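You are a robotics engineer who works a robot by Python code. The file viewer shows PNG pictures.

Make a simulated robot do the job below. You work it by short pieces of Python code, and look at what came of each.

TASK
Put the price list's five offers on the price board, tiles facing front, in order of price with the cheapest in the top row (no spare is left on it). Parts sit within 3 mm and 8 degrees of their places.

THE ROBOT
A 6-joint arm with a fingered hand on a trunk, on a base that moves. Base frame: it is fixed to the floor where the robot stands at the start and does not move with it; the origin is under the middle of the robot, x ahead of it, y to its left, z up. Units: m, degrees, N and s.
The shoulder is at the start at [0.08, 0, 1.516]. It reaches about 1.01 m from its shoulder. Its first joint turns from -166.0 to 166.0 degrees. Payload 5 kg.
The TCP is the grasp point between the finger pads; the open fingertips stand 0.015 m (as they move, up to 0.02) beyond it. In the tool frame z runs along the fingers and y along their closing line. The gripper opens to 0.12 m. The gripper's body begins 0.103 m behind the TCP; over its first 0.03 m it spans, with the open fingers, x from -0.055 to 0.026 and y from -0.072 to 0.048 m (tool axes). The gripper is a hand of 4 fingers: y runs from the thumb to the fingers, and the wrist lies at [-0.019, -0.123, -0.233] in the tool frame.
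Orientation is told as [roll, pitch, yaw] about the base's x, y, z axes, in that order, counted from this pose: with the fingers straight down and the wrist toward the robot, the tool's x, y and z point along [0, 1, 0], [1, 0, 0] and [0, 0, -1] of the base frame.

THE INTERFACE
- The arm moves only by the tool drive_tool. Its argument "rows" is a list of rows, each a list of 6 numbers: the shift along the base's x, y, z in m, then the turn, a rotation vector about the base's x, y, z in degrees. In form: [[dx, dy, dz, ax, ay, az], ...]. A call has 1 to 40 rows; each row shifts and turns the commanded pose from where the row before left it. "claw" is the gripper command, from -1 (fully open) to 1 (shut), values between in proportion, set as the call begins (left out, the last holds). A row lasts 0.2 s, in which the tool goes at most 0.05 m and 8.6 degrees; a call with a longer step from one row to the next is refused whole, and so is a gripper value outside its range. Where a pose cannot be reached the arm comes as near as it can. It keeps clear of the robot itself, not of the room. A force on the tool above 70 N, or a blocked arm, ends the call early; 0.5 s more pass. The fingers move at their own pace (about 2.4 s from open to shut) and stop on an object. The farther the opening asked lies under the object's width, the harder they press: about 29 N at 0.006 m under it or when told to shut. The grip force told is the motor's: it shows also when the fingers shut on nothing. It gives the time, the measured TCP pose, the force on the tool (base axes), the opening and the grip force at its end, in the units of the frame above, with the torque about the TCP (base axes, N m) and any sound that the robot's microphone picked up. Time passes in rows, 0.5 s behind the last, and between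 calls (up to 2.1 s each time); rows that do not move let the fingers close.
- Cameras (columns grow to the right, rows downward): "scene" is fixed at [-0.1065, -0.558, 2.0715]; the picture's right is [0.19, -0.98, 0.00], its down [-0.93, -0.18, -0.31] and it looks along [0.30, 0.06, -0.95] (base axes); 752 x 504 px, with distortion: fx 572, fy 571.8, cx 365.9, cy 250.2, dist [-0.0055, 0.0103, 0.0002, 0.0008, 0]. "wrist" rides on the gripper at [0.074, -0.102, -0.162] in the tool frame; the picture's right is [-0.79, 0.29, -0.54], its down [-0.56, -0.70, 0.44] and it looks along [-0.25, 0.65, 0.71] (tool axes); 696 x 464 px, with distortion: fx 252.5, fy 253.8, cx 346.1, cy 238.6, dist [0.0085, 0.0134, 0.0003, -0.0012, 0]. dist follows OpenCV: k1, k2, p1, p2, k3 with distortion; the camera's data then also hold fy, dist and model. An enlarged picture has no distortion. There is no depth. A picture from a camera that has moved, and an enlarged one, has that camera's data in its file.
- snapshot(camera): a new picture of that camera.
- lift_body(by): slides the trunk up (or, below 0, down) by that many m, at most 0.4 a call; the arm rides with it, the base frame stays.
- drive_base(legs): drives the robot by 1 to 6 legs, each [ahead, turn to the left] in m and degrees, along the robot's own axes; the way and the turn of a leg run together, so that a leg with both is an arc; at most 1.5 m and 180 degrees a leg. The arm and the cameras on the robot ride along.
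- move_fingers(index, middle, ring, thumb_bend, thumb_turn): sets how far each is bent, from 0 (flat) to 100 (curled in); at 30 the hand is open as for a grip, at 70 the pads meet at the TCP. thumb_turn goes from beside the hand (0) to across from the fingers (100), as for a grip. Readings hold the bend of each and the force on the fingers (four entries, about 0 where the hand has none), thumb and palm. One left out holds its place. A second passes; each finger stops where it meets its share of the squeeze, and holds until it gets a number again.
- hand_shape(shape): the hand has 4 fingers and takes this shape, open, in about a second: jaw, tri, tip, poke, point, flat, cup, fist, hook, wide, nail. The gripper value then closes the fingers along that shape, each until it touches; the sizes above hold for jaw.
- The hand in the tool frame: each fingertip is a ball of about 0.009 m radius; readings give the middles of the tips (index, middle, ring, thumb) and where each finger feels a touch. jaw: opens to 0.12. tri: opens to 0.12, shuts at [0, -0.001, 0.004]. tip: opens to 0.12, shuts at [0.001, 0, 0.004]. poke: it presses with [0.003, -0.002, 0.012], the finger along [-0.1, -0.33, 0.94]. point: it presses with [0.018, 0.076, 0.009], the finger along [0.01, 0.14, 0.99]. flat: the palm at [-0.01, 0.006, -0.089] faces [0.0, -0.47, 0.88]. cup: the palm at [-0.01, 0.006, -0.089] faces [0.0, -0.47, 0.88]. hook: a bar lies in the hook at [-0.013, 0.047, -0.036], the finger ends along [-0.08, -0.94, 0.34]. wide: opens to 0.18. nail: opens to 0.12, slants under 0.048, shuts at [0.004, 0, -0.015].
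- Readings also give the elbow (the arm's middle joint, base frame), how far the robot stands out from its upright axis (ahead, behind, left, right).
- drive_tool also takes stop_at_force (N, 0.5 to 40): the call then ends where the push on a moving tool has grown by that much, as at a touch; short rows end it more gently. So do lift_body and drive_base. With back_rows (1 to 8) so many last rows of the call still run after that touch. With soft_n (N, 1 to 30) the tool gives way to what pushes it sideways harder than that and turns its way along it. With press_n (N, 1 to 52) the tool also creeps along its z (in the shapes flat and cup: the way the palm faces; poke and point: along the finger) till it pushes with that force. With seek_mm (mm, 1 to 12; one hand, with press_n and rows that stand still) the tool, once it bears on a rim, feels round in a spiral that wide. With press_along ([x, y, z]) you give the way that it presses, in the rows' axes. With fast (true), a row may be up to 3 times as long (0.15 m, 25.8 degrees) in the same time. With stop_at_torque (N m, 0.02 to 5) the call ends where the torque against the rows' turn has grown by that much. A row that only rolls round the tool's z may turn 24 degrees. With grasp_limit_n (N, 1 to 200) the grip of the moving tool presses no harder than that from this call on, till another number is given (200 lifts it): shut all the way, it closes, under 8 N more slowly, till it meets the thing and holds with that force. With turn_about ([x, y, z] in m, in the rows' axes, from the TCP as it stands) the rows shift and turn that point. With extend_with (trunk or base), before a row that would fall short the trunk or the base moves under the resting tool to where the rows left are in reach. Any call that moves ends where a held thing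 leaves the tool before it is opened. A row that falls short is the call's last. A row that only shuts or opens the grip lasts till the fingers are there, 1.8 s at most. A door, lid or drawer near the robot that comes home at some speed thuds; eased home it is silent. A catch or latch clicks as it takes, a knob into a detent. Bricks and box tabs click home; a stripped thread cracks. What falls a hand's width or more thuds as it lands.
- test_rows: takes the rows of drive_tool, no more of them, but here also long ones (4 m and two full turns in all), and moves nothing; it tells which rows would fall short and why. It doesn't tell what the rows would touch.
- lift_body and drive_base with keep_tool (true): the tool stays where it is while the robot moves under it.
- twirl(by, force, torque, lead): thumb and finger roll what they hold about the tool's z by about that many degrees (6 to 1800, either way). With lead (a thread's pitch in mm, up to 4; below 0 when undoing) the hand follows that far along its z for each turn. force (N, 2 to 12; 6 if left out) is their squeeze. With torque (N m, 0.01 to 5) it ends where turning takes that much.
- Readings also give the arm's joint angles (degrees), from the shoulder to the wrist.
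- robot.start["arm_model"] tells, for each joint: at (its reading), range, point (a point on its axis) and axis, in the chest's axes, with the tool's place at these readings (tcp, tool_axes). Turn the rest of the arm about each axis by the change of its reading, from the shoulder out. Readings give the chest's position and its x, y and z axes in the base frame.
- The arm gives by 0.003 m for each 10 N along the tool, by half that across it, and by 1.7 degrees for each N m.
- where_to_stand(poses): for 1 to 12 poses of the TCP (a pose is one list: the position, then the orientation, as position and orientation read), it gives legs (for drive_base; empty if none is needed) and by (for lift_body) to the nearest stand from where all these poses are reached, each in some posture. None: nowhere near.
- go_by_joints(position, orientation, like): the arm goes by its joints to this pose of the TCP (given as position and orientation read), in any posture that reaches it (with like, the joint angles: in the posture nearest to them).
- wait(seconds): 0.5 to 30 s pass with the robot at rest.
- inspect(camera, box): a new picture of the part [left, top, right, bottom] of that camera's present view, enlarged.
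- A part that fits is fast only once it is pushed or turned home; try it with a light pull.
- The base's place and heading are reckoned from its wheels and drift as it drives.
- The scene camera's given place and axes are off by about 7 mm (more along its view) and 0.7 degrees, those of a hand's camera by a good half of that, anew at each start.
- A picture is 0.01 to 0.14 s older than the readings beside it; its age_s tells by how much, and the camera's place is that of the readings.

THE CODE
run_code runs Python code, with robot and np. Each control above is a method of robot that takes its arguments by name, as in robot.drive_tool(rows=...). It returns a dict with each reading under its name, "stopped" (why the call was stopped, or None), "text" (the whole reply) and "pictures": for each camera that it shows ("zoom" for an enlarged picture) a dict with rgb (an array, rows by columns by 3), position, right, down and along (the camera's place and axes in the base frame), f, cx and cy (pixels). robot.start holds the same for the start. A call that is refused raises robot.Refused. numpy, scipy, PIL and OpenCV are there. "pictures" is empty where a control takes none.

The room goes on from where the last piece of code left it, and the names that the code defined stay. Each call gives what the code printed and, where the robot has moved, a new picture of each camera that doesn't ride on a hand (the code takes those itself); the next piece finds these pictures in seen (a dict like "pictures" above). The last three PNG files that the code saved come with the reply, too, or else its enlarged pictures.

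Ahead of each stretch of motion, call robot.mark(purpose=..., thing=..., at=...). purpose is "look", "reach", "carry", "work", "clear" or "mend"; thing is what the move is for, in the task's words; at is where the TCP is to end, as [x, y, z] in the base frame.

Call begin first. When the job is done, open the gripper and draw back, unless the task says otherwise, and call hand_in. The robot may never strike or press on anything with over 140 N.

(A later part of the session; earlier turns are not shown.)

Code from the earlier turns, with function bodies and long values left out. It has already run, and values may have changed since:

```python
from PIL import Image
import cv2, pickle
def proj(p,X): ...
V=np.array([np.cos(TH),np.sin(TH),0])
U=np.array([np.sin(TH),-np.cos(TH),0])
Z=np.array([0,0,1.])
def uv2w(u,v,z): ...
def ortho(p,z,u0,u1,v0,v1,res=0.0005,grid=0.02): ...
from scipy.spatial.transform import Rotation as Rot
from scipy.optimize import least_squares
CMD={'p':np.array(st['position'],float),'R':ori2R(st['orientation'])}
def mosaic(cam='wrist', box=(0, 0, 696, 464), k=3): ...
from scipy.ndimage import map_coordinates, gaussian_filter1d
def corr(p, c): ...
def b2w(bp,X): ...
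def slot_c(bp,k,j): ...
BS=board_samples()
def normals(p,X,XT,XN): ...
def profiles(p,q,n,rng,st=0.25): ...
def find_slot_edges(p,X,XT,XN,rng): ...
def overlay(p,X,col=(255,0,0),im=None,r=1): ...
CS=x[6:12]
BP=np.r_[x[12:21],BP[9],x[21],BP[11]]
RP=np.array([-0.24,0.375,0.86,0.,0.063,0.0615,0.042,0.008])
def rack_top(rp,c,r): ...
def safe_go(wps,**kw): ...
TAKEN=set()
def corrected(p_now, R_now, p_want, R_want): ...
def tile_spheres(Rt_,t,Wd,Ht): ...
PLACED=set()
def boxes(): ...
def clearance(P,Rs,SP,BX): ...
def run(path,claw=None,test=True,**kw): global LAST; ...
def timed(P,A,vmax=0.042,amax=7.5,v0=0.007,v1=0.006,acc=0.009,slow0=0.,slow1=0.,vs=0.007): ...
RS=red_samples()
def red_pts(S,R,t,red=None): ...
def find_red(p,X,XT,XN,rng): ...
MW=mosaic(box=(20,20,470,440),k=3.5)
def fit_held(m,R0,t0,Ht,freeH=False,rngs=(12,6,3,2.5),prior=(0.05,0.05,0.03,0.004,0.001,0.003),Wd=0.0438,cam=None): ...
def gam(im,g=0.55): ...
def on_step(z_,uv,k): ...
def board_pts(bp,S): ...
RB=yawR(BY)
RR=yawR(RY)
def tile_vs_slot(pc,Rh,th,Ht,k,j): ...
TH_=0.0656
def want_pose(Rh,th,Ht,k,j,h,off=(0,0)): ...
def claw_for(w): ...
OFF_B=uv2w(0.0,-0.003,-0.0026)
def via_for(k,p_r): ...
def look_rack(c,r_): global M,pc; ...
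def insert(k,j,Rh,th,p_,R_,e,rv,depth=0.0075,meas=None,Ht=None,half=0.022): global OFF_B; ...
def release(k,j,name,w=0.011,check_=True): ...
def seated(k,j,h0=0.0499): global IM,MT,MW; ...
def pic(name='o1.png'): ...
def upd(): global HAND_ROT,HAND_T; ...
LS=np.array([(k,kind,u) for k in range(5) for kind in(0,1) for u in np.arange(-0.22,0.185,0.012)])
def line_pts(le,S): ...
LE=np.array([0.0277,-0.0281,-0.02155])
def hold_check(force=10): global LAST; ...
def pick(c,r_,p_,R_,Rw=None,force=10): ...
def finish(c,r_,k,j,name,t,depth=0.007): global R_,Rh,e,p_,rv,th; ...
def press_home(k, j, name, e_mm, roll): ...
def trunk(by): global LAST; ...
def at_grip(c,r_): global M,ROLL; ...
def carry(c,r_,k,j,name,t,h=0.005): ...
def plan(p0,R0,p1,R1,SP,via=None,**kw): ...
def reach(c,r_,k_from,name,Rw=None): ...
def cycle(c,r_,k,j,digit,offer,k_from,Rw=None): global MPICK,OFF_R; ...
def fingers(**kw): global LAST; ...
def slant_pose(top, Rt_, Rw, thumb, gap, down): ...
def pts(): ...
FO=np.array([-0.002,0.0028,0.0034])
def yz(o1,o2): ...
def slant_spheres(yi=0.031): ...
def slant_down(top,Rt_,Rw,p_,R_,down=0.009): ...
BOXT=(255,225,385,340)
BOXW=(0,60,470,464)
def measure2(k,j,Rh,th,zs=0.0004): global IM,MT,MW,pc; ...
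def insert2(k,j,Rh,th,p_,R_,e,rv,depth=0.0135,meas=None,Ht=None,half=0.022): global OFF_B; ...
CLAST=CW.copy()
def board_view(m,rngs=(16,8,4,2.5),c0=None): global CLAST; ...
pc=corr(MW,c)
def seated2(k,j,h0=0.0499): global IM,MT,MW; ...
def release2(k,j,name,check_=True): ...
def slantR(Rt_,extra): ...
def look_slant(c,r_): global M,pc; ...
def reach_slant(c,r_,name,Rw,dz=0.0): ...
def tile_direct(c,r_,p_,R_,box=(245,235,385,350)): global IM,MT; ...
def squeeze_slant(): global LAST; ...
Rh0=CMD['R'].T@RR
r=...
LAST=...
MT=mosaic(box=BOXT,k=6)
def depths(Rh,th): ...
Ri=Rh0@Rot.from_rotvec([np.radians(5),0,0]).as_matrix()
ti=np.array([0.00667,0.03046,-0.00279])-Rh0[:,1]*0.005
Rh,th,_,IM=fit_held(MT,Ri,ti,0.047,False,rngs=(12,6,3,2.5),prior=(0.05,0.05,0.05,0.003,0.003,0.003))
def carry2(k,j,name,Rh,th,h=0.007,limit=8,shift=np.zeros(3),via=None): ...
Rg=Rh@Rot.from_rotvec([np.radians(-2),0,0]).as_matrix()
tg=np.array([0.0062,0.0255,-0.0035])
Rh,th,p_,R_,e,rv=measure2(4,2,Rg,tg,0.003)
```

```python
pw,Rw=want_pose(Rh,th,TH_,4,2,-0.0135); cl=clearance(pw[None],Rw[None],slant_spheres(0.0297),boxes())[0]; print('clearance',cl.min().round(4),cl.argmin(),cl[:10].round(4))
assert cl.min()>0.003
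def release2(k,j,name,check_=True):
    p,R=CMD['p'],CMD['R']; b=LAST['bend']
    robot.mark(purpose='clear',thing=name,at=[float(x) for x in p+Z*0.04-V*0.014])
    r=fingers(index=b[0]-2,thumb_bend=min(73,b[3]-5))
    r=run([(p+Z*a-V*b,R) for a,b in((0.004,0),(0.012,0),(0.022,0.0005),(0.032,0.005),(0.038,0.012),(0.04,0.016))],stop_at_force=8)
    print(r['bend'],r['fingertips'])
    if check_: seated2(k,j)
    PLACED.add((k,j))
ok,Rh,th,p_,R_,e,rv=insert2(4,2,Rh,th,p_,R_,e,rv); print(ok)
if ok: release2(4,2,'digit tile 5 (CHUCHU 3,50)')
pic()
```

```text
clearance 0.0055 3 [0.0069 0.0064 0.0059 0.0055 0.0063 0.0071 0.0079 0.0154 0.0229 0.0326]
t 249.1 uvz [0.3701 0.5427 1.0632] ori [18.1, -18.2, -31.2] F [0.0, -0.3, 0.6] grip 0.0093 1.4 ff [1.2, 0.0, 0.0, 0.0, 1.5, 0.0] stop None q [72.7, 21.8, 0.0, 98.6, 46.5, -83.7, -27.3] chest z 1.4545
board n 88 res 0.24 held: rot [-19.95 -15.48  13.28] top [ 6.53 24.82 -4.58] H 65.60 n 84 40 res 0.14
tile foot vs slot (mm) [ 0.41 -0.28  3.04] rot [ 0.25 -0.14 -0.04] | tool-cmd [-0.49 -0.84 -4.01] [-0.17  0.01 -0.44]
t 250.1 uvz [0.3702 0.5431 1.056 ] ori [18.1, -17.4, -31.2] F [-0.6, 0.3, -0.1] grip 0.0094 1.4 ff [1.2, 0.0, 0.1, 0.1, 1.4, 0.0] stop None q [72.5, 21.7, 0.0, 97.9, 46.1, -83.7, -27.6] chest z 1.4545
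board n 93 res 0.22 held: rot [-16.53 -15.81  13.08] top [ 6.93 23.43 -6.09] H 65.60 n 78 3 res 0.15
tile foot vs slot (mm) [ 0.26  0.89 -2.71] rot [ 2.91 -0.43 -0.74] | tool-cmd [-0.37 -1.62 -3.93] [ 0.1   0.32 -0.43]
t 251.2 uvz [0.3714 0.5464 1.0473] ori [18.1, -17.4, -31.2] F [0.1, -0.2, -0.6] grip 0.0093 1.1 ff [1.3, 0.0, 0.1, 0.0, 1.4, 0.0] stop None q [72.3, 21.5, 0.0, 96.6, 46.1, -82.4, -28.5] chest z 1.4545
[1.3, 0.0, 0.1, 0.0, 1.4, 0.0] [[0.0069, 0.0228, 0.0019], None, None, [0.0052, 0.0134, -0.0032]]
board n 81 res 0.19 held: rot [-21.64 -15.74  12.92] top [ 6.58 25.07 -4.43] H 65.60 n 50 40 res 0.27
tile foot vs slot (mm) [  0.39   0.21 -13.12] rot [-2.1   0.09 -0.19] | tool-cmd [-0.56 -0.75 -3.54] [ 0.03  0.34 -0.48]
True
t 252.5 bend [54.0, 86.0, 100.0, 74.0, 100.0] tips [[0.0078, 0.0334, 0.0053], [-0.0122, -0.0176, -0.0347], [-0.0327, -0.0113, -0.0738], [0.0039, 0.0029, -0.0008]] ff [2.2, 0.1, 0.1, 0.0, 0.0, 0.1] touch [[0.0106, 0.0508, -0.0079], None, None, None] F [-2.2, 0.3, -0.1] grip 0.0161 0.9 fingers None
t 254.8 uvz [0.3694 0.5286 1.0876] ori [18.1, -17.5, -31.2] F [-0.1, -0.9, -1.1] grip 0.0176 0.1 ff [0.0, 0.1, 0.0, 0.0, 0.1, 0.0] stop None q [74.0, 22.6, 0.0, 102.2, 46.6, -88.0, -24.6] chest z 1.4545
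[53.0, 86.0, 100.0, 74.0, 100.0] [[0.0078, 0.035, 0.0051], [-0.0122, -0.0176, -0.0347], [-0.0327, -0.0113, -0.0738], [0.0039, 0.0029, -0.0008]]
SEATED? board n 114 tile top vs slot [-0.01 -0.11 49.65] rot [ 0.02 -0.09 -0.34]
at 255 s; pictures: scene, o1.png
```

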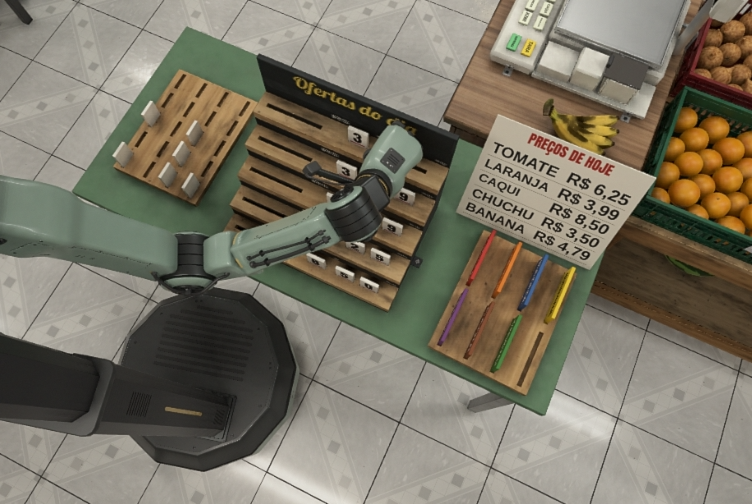

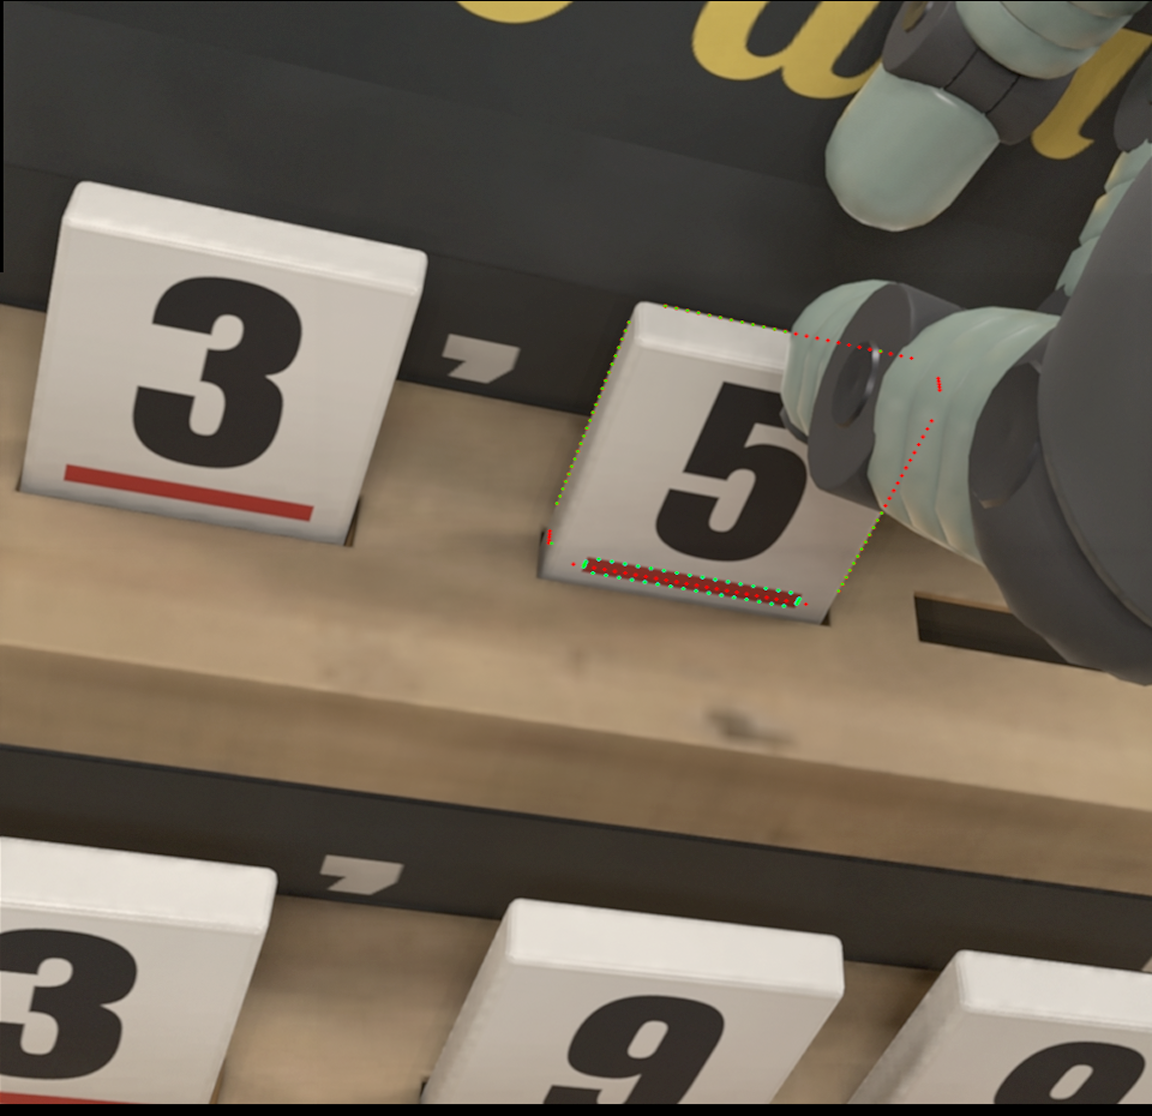

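```python
def measure2(k,j,Rh,th,zs=0.0004,inside=0.0):
    global MW,MT,pc,IM
    MW=mosaic(box=BOXW,k=3.5); MT=mosaic(box=BOXT,k=6)
    c,n,e=board_view(MW); pc=corr(MW,c); print('board n',n,'res %.2f'%e,end=' ')
    if inside: Rh,th,_,IM=fit_held(MT,Rh,th,0.046,False,rngs=(12,6,3,2.5),prior=(0.03,0.03,0.03,0.002,0.001,0.002))
    else: Rh,th,_,IM=fit_held(MT,Rh,th,TH_,False,rngs=(20,12,6,3,2.5),prior=(0.08,0.08,0.08,0.004,0.003,zs))
    return (Rh,th,*tile_vs_slot(pc,Rh,th,TH_,k,j))
def insert2(k,j,Rh,th,p_,R_,e,rv,depth=0.0135,meas=None,Ht=None,half=0.022):
    global OFF_B
    meas=meas or measure2; Ht=Ht or TH_
    for it in range(3):
        big=max(abs(e[0]),abs(e[1]))*1000+np.abs(rv).max()*0.6*half/0.022
        if big<(1.3 if it==0 else 1.8) and e[2]<0.0075: break
        safe_go([corrected(p_,R_,*want_pose(Rh,th,Ht,k,j,0.0022))],step=0.008,nmin=2)
        Rh,th,p_,R_,e,rv=meas(k,j,Rh,th)
    OFF_B=p_-CMD['p']
    t1=corrected(p_,R_,*want_pose(Rh,th,Ht,k,j,0.0012))
    path=([((CMD['p']+t1[0])/2*np.array([0,0,1])+t1[0]*np.array([1,1,0]),t1[1])] if e[2]>0.0035 else [])+[t1]+[(t1[0]-Z*d_,t1[1]) for d_ in(0.002,0.005)]
    r=run(path,stop_at_force=3)
    Rh2,th2,p_,R_,e,rv=meas(k,j,Rh,th,0.002,inside=1)
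    ok=(not r['stopped']) and e[2]<-0.002 and abs(e[1])<0.0015
    if ok:
        p0=CMD['p']; dz=depth+e[2]
        r=run([(p0-Z*dz*s,CMD['R']) for s in(0.25,0.65,1.0)],stop_at_force=3); print(r['finger forces'],r.get('touch'))
        Rh2,th2,p_,R_,e,rv=meas(k,j,Rh2,th2,0.002,inside=1); ok=e[2]<-0.007
    return ok,Rh2,th2,p_,R_,e,rv
THUMB=np.array([0.0058,0.0118,-0.0058])+FO
Rs_=slantR(RR,2)@Rot.from_rotvec([np.radians(0),0,0]).as_matrix()
robot.mark(purpose='reach',thing='digit tile 0',at=[float(x) for x in slant_pose(rack_top(RP,2,2),RR,Rs_,THUMB,0,0.009)])
trunk(0.048)
reach_slant(2,2,'digit tile 0',Rs_)
p_,R_,n,res=look_slant(2,2); p_,R_=tile_direct(2,2,p_,R_); pic()
```

```text
t 255.9 uvz [0.3703 0.5291 1.1345] ori [18.1, -17.4, -31.3] F [-0.5, -0.2, -0.6] grip 0.0176 0.1 ff [0.0, 0.0, 0.0, 0.0, 0.0, 0.1] stop None q [73.9, 22.7, 0.0, 102.1, 46.6, -88.1, -24.6] chest z 1.5024
t 257.0 bend [44.0, 86.0, 100.0, 79.0, 100.0] tips [[0.0078, 0.0471, 0.0049], [-0.0123, -0.0149, -0.0349], [-0.0327, -0.0113, -0.0738], [0.0056, 0.0107, -0.0064]] ff [0.0, 0.0, 0.1, 0.0, 0.0, 0.1] touch None F [-0.5, 0.0, -0.4] grip 0.0224 0.0 fingers None
plan: len 0.62 worst short 0.0000 J2min -13 J6max 113.2 J1 -27..74 Dmax 0.716 zmax 1.136
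t 261.5 uvz [-0.1542  0.5075  0.8545] ori [12.8, -22.2, -116.3] F [-0.6, 0.0, 0.2] grip 0.0228 0.1 ff [0.1, 0.0, 0.0, 0.0, 0.0, 0.0] stop None q [-26.0, 26.8, 0.0, 45.3, -45.7, -112.7, 142.1] chest z 1.5024
[44.0, 86.0, 100.0, 79.0, 100.0] [[0.0074, 0.0485, 0.0053], [-0.0123, -0.0149, -0.0349], [-0.0327, -0.0113, -0.0738], [0.0056, 0.0107, -0.0064]]
rack n 19 res 0.13 dc [ 0.7  1.3 -0.7] thumb in tile frame [ -0.6 -19.1  12.8] tool-cmd [-1.1  1.6 -4.1]
held: rot [-23.22 -10.52   8.83] top [ 2.62 27.52 17.3 ] H 52.00 n 45 40 res 0.15
tool shift [-0.4577  0.1429  0.3379]
at 261 s; pictures: scene, o1.png
```

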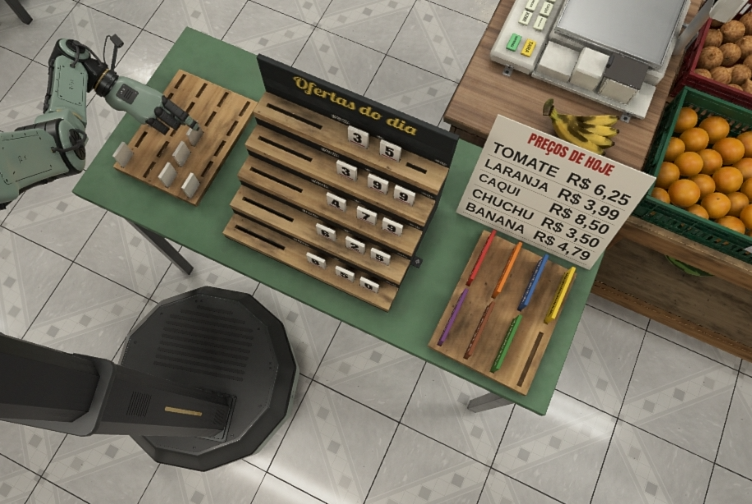

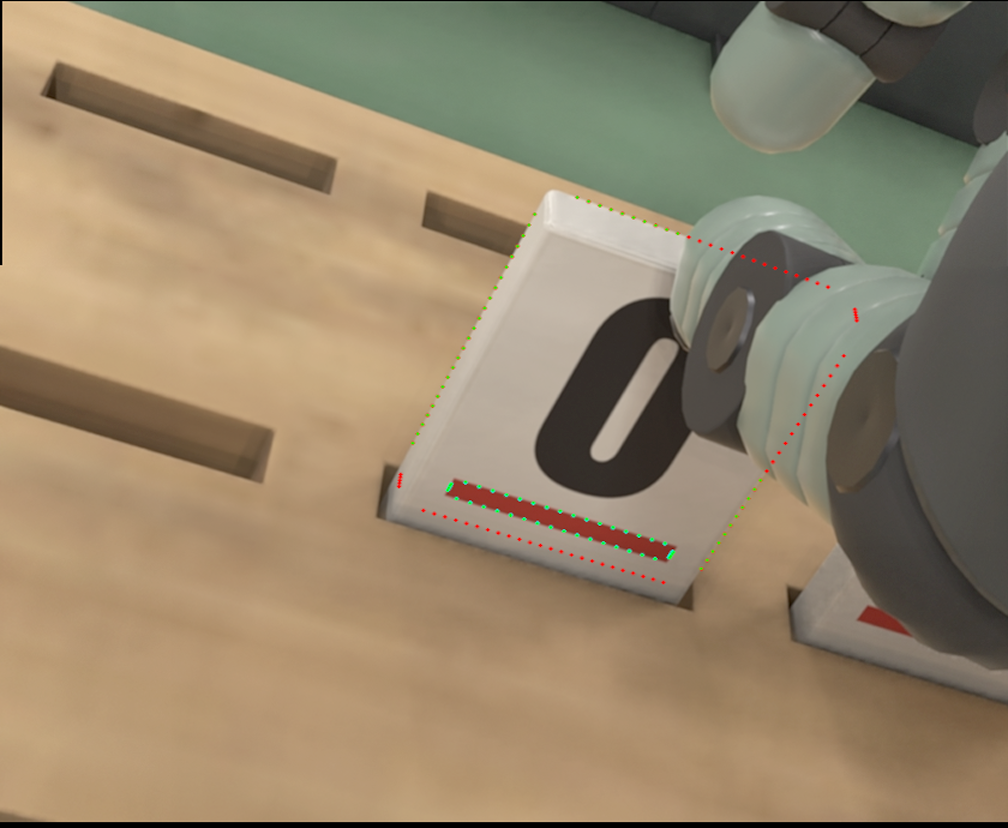

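```python
def slant_down(top,Rt_,Rw,p_,R_,down=0.009,gap=-0.0012):
    a=corrected(p_,R_,slant_pose(top,Rt_,Rw,THUMB,0.004,down-0.004),Rw); b=corrected(p_,R_,slant_pose(top,Rt_,Rw,THUMB,gap,down),Rw)
    return safe_go([a+(0.004,),b],step=0.012,nmin=4)
TAKEN.add((2,2)); pw=slant_pose(rack_top(RP,2,2),RR,Rs_,THUMB,-0.001,0.009)
cl=clearance(pw[None],Rs_[None],slant_spheres(0.048),boxes())[0]; print('clearance',cl.min().round(4),cl.argmin()); assert cl.min()>0.003
r=slant_down(rack_top(RP,2,2),RR,Rs_,p_,R_,down=0.009)
r=fingers(index=62)
for i in range(2):
    if LAST['finger forces'][0]>1.1: break
    LAST=robot.wait(seconds=0.5); print(LAST['bend'],LAST['fingertips'],LAST['finger forces'],LAST.get('touch'))
MT=mosaic(box=BOXT,k=6)
Rh0=CMD['R'].T@RR; th0=THUMB+Rh0@np.array([0,0.0115,0.009])
Rh,th,_,IM=fit_held(MT,Rh0,th0,0.046,False,rngs=(25,12,6,3,2.5),prior=(0.05,0.05,0.05,0.003,0.003,0.003)); pic(); depths(Rh,th)
print('tile vs rack',np.degrees(Rot.from_matrix(Rh0.T@Rh).as_rotvec()),Rh0.T@(th-th0)*1000)
```

```text
clearance 0.0126 23
t 262.5 uvz [-0.1469  0.5083  0.8326] ori [13.0, -22.0, -116.3] F [0.6, 0.5, 0.1] grip 0.0228 0.1 ff [0.0, 0.1, 0.0, 0.0, 0.0, 0.1] stop None q [-25.4, 27.6, 0.0, 39.9, -44.8, -108.8, 145.4] chest z 1.5023
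t 263.8 bend [52.0, 86.0, 100.0, 79.0, 100.0] tips [[0.0075, 0.0349, 0.006], [-0.0117, -0.0145, -0.0351], [-0.0327, -0.0113, -0.0738], [0.0056, 0.0107, -0.0064]] ff [0.2, 0.0, 0.0, 0.1, 0.3, 0.0] touch [None, None, None, [0.0034, 0.0113, -0.0098]] F [0.3, -0.2, 0.1] grip 0.0114 0.1 fingers None
[53.0, 86.0, 100.0, 80.0, 100.0] [[0.0079, 0.0327, 0.0056], [-0.0117, -0.0145, -0.0351], [-0.0327, -0.0113, -0.0738], [0.0044, 0.0116, -0.0055]] [2.0, 0.1, 0.0, 0.0, 2.1, 0.0] [[0.0082, 0.0274, 0.0011], None, None, [0.0066, 0.0181, -0.0036]]
held: rot [-22.59 -10.87   8.98] top [ 7.01 27.89 -5.08] H 46.00 n 50 40 res 0.24
index, thumb in tile frame [[0.4, 12.4, -10.2], [1.5, -11.6, -8.6]]
tile vs rack [ 0.7323 -0.0754  0.4502] [-0.3103 -0.185  -0.8826]
at 264 s; pictures: scene, o1.png
```

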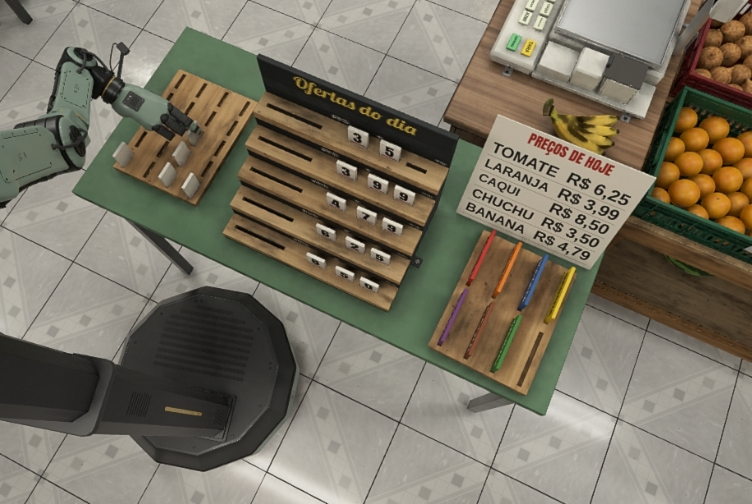

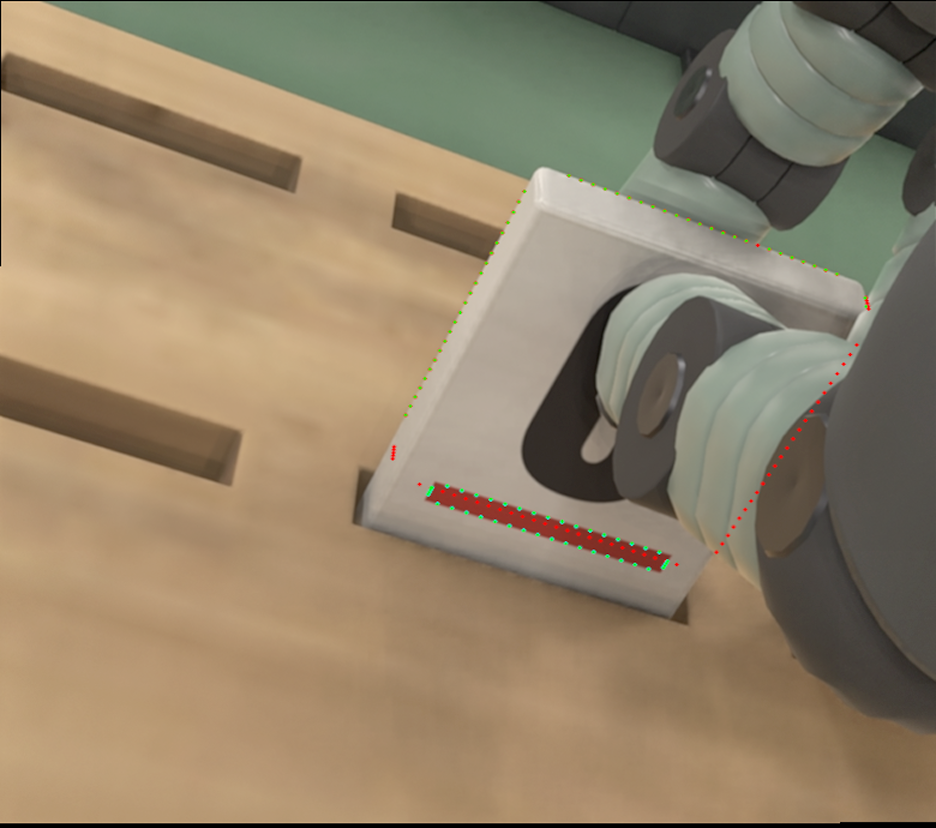

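```python
Rg,tg=Rh,th
carry2(4,3,'digit tile 0 (CHUCHU 3,50)',Rg,tg,h=0.007)
Rh,th,p_,R_,e,rv=measure2(4,3,Rg,tg,0.003); pic(); depths(Rh,th)
pw,Rw=want_pose(Rh,th,TH_,4,3,-0.0135); cl=clearance(pw[None],Rw[None],slant_spheres(LAST['fingertips'][0][1]),boxes())[0]; print('clearance',cl.min().round(4),cl.argmin())
```

```text
hand clearance at the seat 0.006390878582529224
plan: len 0.71 worst short 0.0008 J2min -13 J6max 112.1 J1 -26..78 Dmax 0.717 zmax 1.113
t 270.4 uvz [0.4315 0.5389 1.0649] ori [13.3, -21.3, -26.6] F [0.2, -0.1, -1.2] grip 0.0091 2.2 ff [1.8, 0.0, 0.0, 0.0, 2.1, 0.0] stop None q [76.5, 25.5, 0.0, 83.7, 51.3, -77.5, -44.4] chest z 1.5023
[54.0, 86.0, 100.0, 79.0, 100.0] [[0.0081, 0.0318, 0.006], [-0.0117, -0.0145, -0.0351], [-0.0327, -0.0113, -0.0738], [0.0045, 0.0104, -0.0044]] [[0.007, 0.0256, 0.0019], None, None, [0.0046, 0.0162, -0.003]]
board n 62 res 0.12 held: rot [-20.53  -9.75  14.49] top [ 6.74 26.24 -3.51] H 65.60 n 90 40 res 0.15
tile foot vs slot (mm) [-2.19  0.06  4.15] rot [2.38 0.1  5.22] | tool-cmd [-2.26 -1.63 -4.75] [ 0.28  0.14 -0.12]
index, thumb in tile frame [[1.4, 12.2, -9.3], [0.2, -11.8, -7.4]]
clearance 0.006 3
at 270 s; pictures: scene, o1.png
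```

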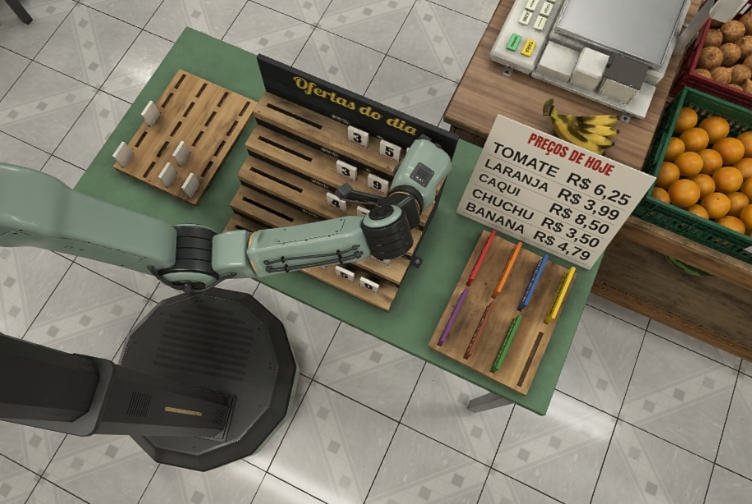

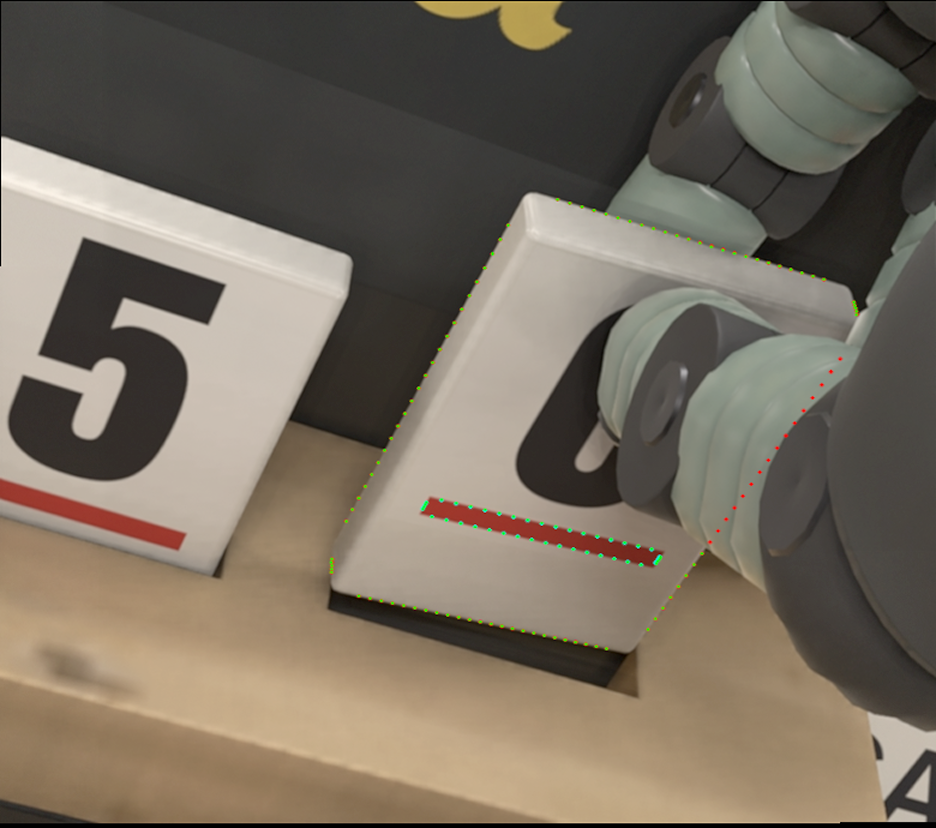

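```python
def slot_check(k,j,m=None):
    m=m or MT; c=CLAST; p=corr(m,c)
    S_=np.array([(k,j,t,-1,0,-1) for t in np.linspace(-.95,.95,24)]+[(k,j,s,t,s,0) for s in(-1,1) for t in np.linspace(-.8,.6,10)])
    X,XT,XN=board_pts(BP,S_); good,mm,nn=find_slot_edges(p,X,XT,XN,8); sc=normals(p,X,XT,XN)[2]; res=((mm-proj(p,X))*nn).sum(1)/sc
    print({nm:(int((good&sel).sum()),round(float(np.median(res[good&sel])),2) if (good&sel).any() else None) for nm,sel in(('front',S_[:,5]==-1),('left',S_[:,4]==-1),('right',S_[:,4]==1))})
    return overlay(p,X)
im=slot_check(4,3); Image.fromarray(gam(cv2.resize(im[380:,200:650],None,fx=2.5,fy=2.5,interpolation=cv2.INTER_CUBIC),0.7)).save('o1.png')
```

```text
{'front': (24, -1.3), 'left': (3, -1.0), 'right': (9, 1.49)}
at 270 s; pictures: o1.png
```

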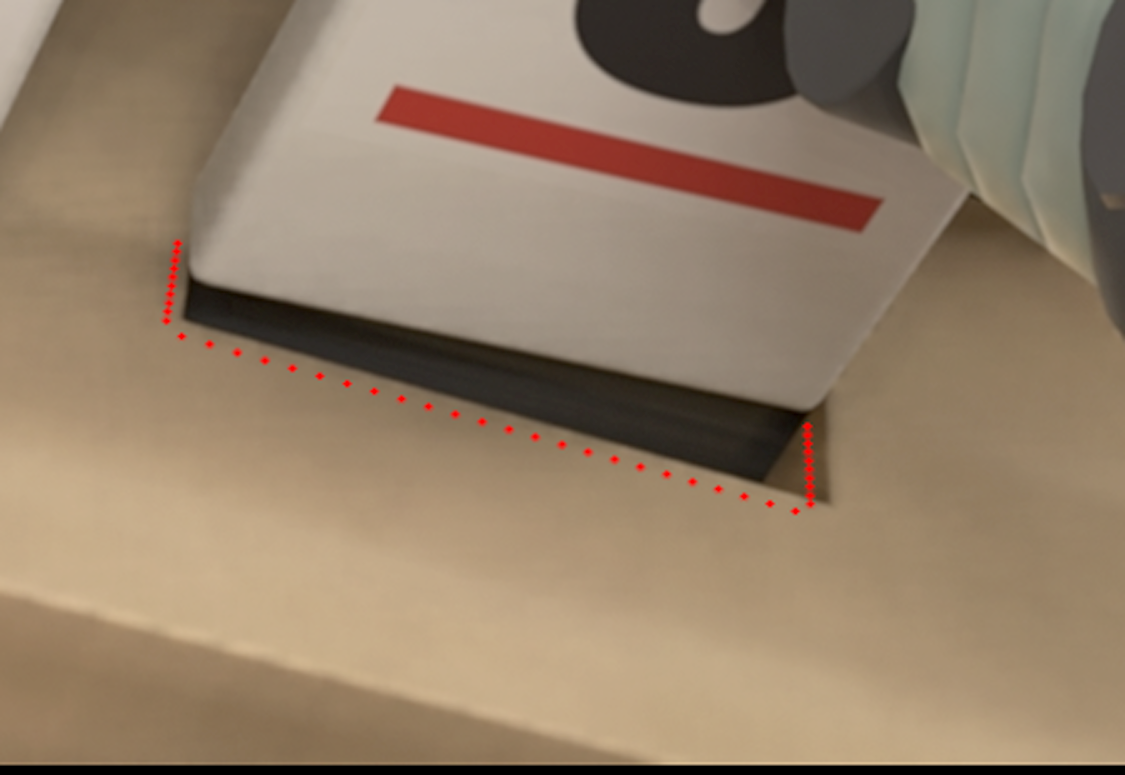

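```python
def joint_view(mw,mt,k,j,c0,inside=False):
    # camera correction from the steps' edges, empty slots, seated tiles (weakly) and the target slot seen close
    keep=np.array([(int(a),int(b)) not in PLACED and (int(a),int(b))!=(k,j) for a,b in BS[:,:2]])
    a=board_pts(BP,BS[keep]); b=line_pts(LE,LS); A=tuple(np.vstack([x,y]) for x,y in zip(a,b))
    S_=np.array([(k,j,t,-1,0,-1) for t in np.linspace(-.95,.95,24)]+[(k,j,s,t,s,0) for s in(-1,1) for t in np.linspace(-.8,.4,10)]); Bp=board_pts(BP,S_)
    Rp=[red_pts(RS,RB,b2w(BP,slot_c(BP,kk,jj)+[0,0,0.0496])) for kk,jj in PLACED if jj>0]; Rp=tuple(np.vstack([x[i] for x in Rp]) for i in range(3))
    c=np.array(c0)
    for rng in(8,4,2.5):
        D=[(mw,A[0],*find_slot_edges(corr(mw,c),*A,rng),1.0),(mw,Rp[0],*find_red(corr(mw,c),*Rp,rng+3),0.12)]
        if not inside: D.append((mt,Bp[0],*find_slot_edges(corr(mt,c),*Bp,rng*1.5),0.8))
        def f(x,raw=False):
            e=[((proj(corr(m,x),X[g])-mm[g])*n[g]).sum(1)*w for m,X,g,mm,n,w in D]
            if raw: return e
            e=np.concatenate(e); sc=max(0.5,rng/5)
            return np.r_[np.sign(e)*np.sqrt(np.log1p((e/sc)**2))*sc,(x[:3]-c0[:3])/0.002,(x[3:]-c0[3:])/0.001]
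        c=least_squares(f,c,x_scale=0.001).x
    print('joint',[(len(e),round(float(np.median(np.abs(e))),2)) for e in f(c,True) if len(e)],end=' ')
    return c
def measure2(k,j,Rh,th,zs=0.0004,inside=0.0,new=True):
    global MW,MT,pc,IM,CLAST
    if new: MW=mosaic(box=(0,60,520,464),k=3.5); MT=mosaic(box=BOXT,k=6)
    c,n,e=board_view(MW); c=joint_view(MW,MT,k,j,c,inside); CLAST=c; pc=corr(MW,c)
    if inside: Rh,th,_,IM=fit_held(MT,Rh,th,0.046,False,rngs=(12,6,3,2.5),prior=(0.03,0.03,0.03,0.002,0.001,0.002))
    else: Rh,th,_,IM=fit_held(MT,Rh,th,TH_,False,rngs=(20,12,6,3,2.5),prior=(0.08,0.08,0.08,0.004,0.003,zs)); slot_check(k,j)
    return (Rh,th,*tile_vs_slot(pc,Rh,th,TH_,k,j))
Rh,th,p_,R_,e,rv=measure2(4,3,Rh,th,0.003)
im=slot_check(4,3); Image.fromarray(gam(cv2.resize(im[380:,200:650],None,fx=2.5,fy=2.5,interpolation=cv2.INTER_CUBIC),0.7)).save('o1.png')
```

```text
joint [(51, 0.56), (194, 0.13), (37, 0.21)] held: rot [-20.53  -9.75  14.49] top [ 6.74 26.26 -3.49] H 65.60 n 90 40 res 0.15
{'front': (24, 0.05), 'left': (3, 0.31), 'right': (10, 0.07)}
tile foot vs slot (mm) [-2.58  0.12  4.49] rot [2.36 0.03 5.27] | tool-cmd [-2.7  -1.57 -4.39] [ 0.23  0.17 -0.07]
{'front': (24, 0.05), 'left': (3, 0.31), 'right': (10, 0.07)}
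at 270 s; pictures: o1.png
```

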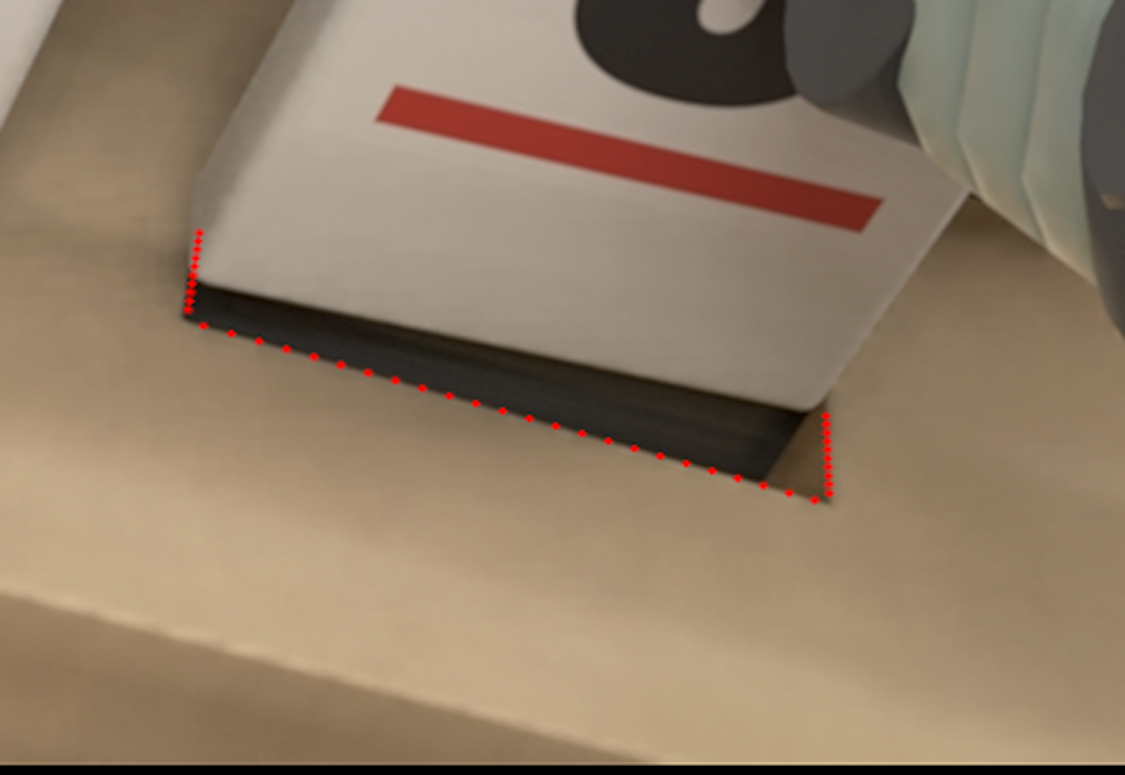

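```python
ok,Rh,th,p_,R_,e,rv=insert2(4,3,Rh,th,p_,R_,e,rv); print(ok)
if ok: release2(4,3,'digit tile 0 (CHUCHU 3,50)')
pic()
```

```text
t 271.5 uvz [0.4321 0.5422 1.0631] ori [12.6, -19.1, -32.0] F [0.4, 0.1, 0.1] grip 0.0091 1.6 ff [1.8, 0.0, 0.0, 0.1, 2.1, 0.0] stop None q [74.8, 23.9, 0.0, 87.7, 45.1, -75.3, -37.5] chest z 1.5024
joint [(48, 0.36), (192, 0.18), (37, 0.2)] held: rot [-20.44  -9.8   14.51] top [ 6.75 26.21 -3.53] H 65.60 n 90 40 res 0.17
{'front': (22, 0.05), 'left': (10, -0.01), 'right': (4, 0.59)}
tile foot vs slot (mm) [1.16 0.26 3.83] rot [ 0.09 -0.32 -0.46] | tool-cmd [-2.01 -1.35 -2.79] [-0.01  0.21 -0.54]
t 272.6 uvz [0.4295 0.5413 1.0557] ori [12.8, -18.7, -31.5] F [-0.1, 0.2, -1.1] grip 0.0091 1.7 ff [1.7, 0.0, 0.0, 0.0, 2.0, 0.1] stop None q [74.9, 23.9, 0.0, 86.4, 45.7, -75.2, -38.7] chest z 1.5023
joint [(44, 0.07), (193, 0.23)] held: rot [-19.91 -10.29  14.21] top [ 6.85 26.06 -3.65] H 46.00 n 53 37 res 0.22
tile foot vs slot (mm) [-0.13 -0.62 -4.95] rot [ 0.38 -0.3  -0.24] | tool-cmd [-2.32 -2.26 -4.  ] [ 0.18  0.23 -0.35]
t 273.7 uvz [0.4303 0.5403 1.0469] ori [12.8, -18.7, -31.5] F [0.8, -0.9, 0.3] grip 0.0091 1.8 ff [2.0, 0.0, 0.0, 0.0, 2.0, 0.1] stop None q [75.0, 23.6, 0.0, 85.5, 46.0, -74.4, -39.7] chest z 1.5023
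[2.0, 0.0, 0.0, 0.0, 2.0, 0.1] [[0.0069, 0.025, 0.0048], None, None, [0.0047, 0.0161, -0.0037]]
joint [(44, 0.08), (193, 0.22)] held: rot [-18.99 -10.08  14.31] top [ 6.78 25.99 -3.63] H 46.00 n 52 32 res 0.21
tile foot vs slot (mm) [  0.1   -0.43 -13.18] rot [ 1.35 -0.25 -0.19] | tool-cmd [-2.08 -3.1  -3.64] [ 0.14  0.21 -0.34]
True
t 274.8 bend [52.0, 86.0, 100.0, 75.0, 100.0] tips [[0.0078, 0.0367, 0.0046], [-0.0119, -0.0172, -0.0348], [-0.0327, -0.0113, -0.0738], [0.0035, 0.0045, -0.0008]] ff [0.0, 0.1, 0.0, 0.0, 0.1, 0.0] touch None F [-0.3, -0.1, -0.3] grip 0.0181 0.0 fingers None
t 277.1 uvz [0.4308 0.5242 1.0877] ori [12.8, -18.7, -31.4] F [0.1, 0.4, 0.2] grip 0.0178 0.0 ff [0.0, 0.0, 0.1, 0.1, 0.1, 0.0] stop None q [76.4, 24.2, 0.0, 91.6, 45.7, -80.0, -35.7] chest z 1.5024
[53.0, 86.0, 100.0, 76.0, 100.0] [[0.0084, 0.0352, 0.0044], [-0.0119, -0.0172, -0.0348], [-0.0327, -0.0113, -0.0738], [0.0035, 0.0045, -0.0008]]
SEATED? board n 54 tile top vs slot [ 0.54  0.12 49.68] rot [ 0.05 -0.08 -0.64]
at 277 s; pictures: scene, o1.png
```

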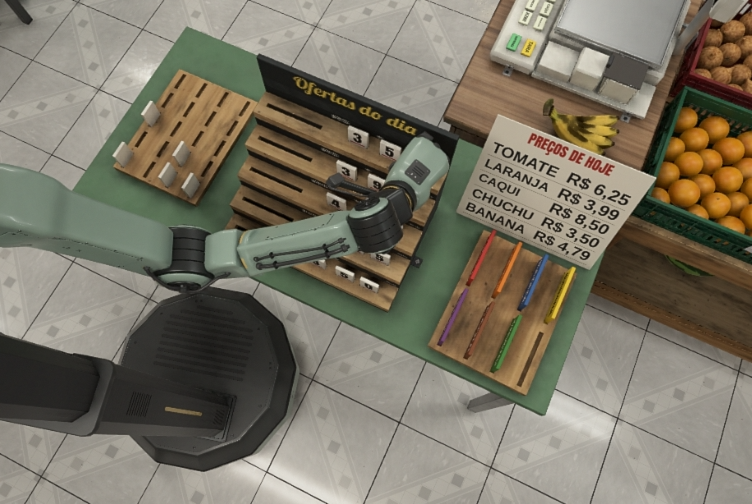

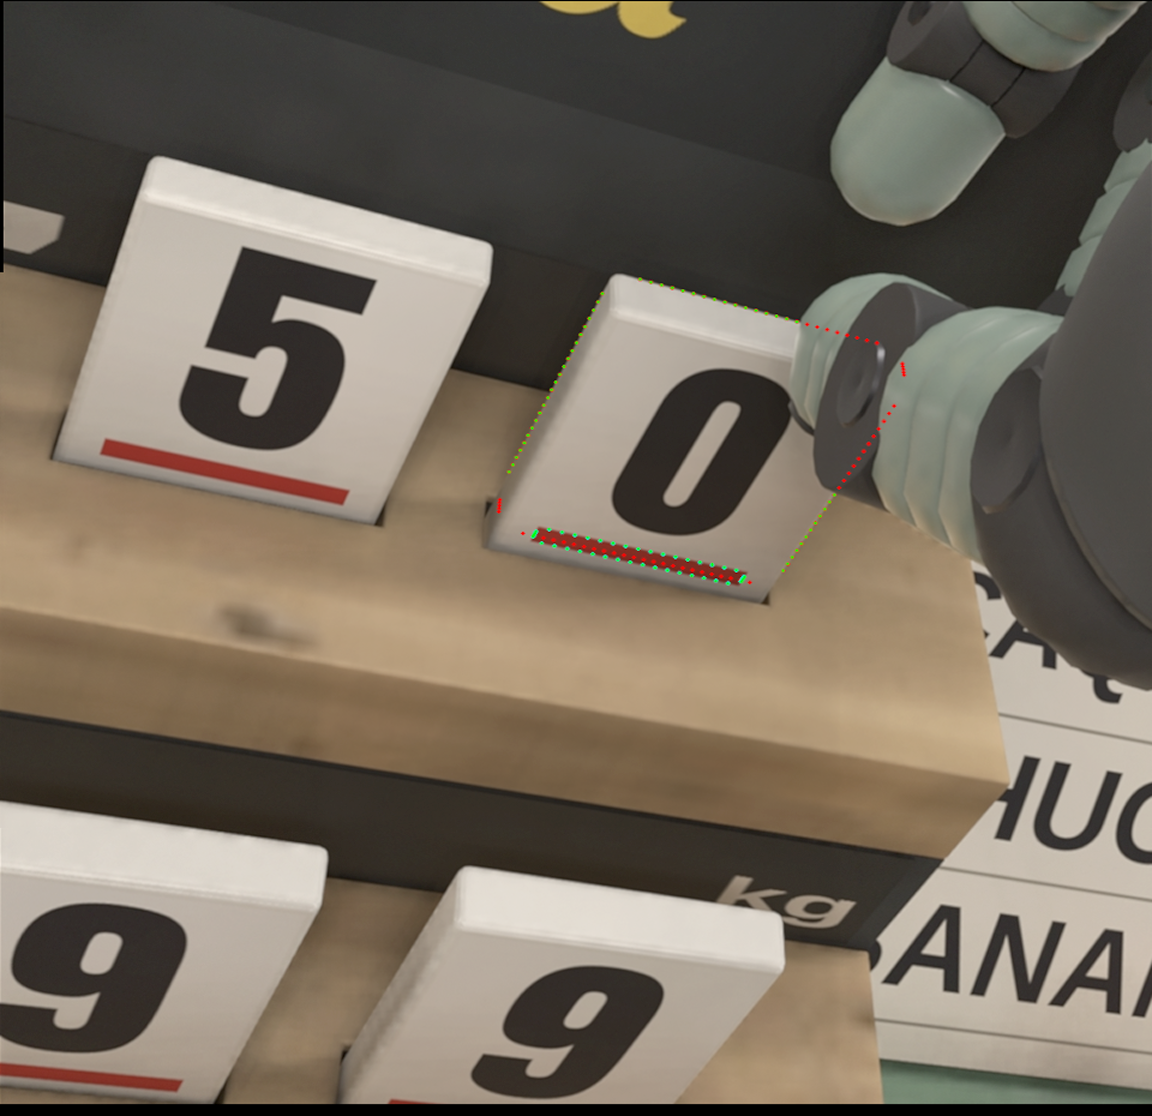

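```python
SN=mosaic('scene',box=(410,205,610,410),k=5); pN=corr(SN,CS)
def colorful(c):
    mx=c.max(-1); mn=c.min(-1); return (mx>25)
def chroma(c):
    s=c.sum(-1,keepdims=True)+20; return c/s
def find_color_edges(p,X,XT,XN,rng,col,tol=0.075,thr=0.012,lum=False):
    # edge between a tile of known hue (inside) and anything else (outside)
    q,n,sc=normals(p,X,XT,XN); H,W=p['rgb'].shape[:2]
    ts,pr=profiles(p,q,n,rng+5); sm=gaussian_filter1d(pr,2,axis=1)
    ins=np.roll(sm,12,1); out=np.roll(sm,-12,1); d=ins-out; dn=np.linalg.norm(d,axis=-1)
    gr=-gaussian_filter1d(pr,3,axis=1,order=1)*4; g=(gr*d).sum(-1)/(dn+1e-6)
    ci=ins/(ins.sum(-1,keepdims=True)+1e-6); co=out/(out.sum(-1,keepdims=True)+1e-6); col=np.atleast_2d(col); cc=(col/col.sum(-1,keepdims=True))[:,None,:]
    di=np.linalg.norm(ci-cc,axis=-1); do=np.linalg.norm(co-cc,axis=-1)
    ok=(di<tol)&(do>di+thr)&(np.abs(ts)<=rng)[None]&(ins.sum(-1)>45)&(out.sum(-1)>6)
    s=np.where(ok,g,0); i=np.clip(s.argmax(1),1,len(ts)-2); ar=np.arange(len(q))
    a,b,c=g[ar,i-1],g[ar,i],g[ar,i+1]; t=ts[i]+np.clip((a-c)/(2*(a-2*b+c)-1e-9),-1,1)*0.25
    good=(s[ar,i]>4)&(b>=a)&(b>=c)&((X-p['position'])@p['along']>0.05)&(q[:,0]>12)&(q[:,0]<W-12)&(q[:,1]>12)&(q[:,1]<H-12)
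    return good,q+n*t[:,None],n
NAMES={(0,0):'CEBOLA',(0,1):'TOMATE',(1,0):'CAQUI',(1,1):'LARANJA',(2,0):'CHUCHU',(2,1):'BATATA',(3,1):'BANANA'}
Image.fromarray(ortho(pN,0.848,0.58,0.86,0.25,0.6,res=0.0003)).save('o1.png')
```

```text
at 277 s; pictures: o1.png
```

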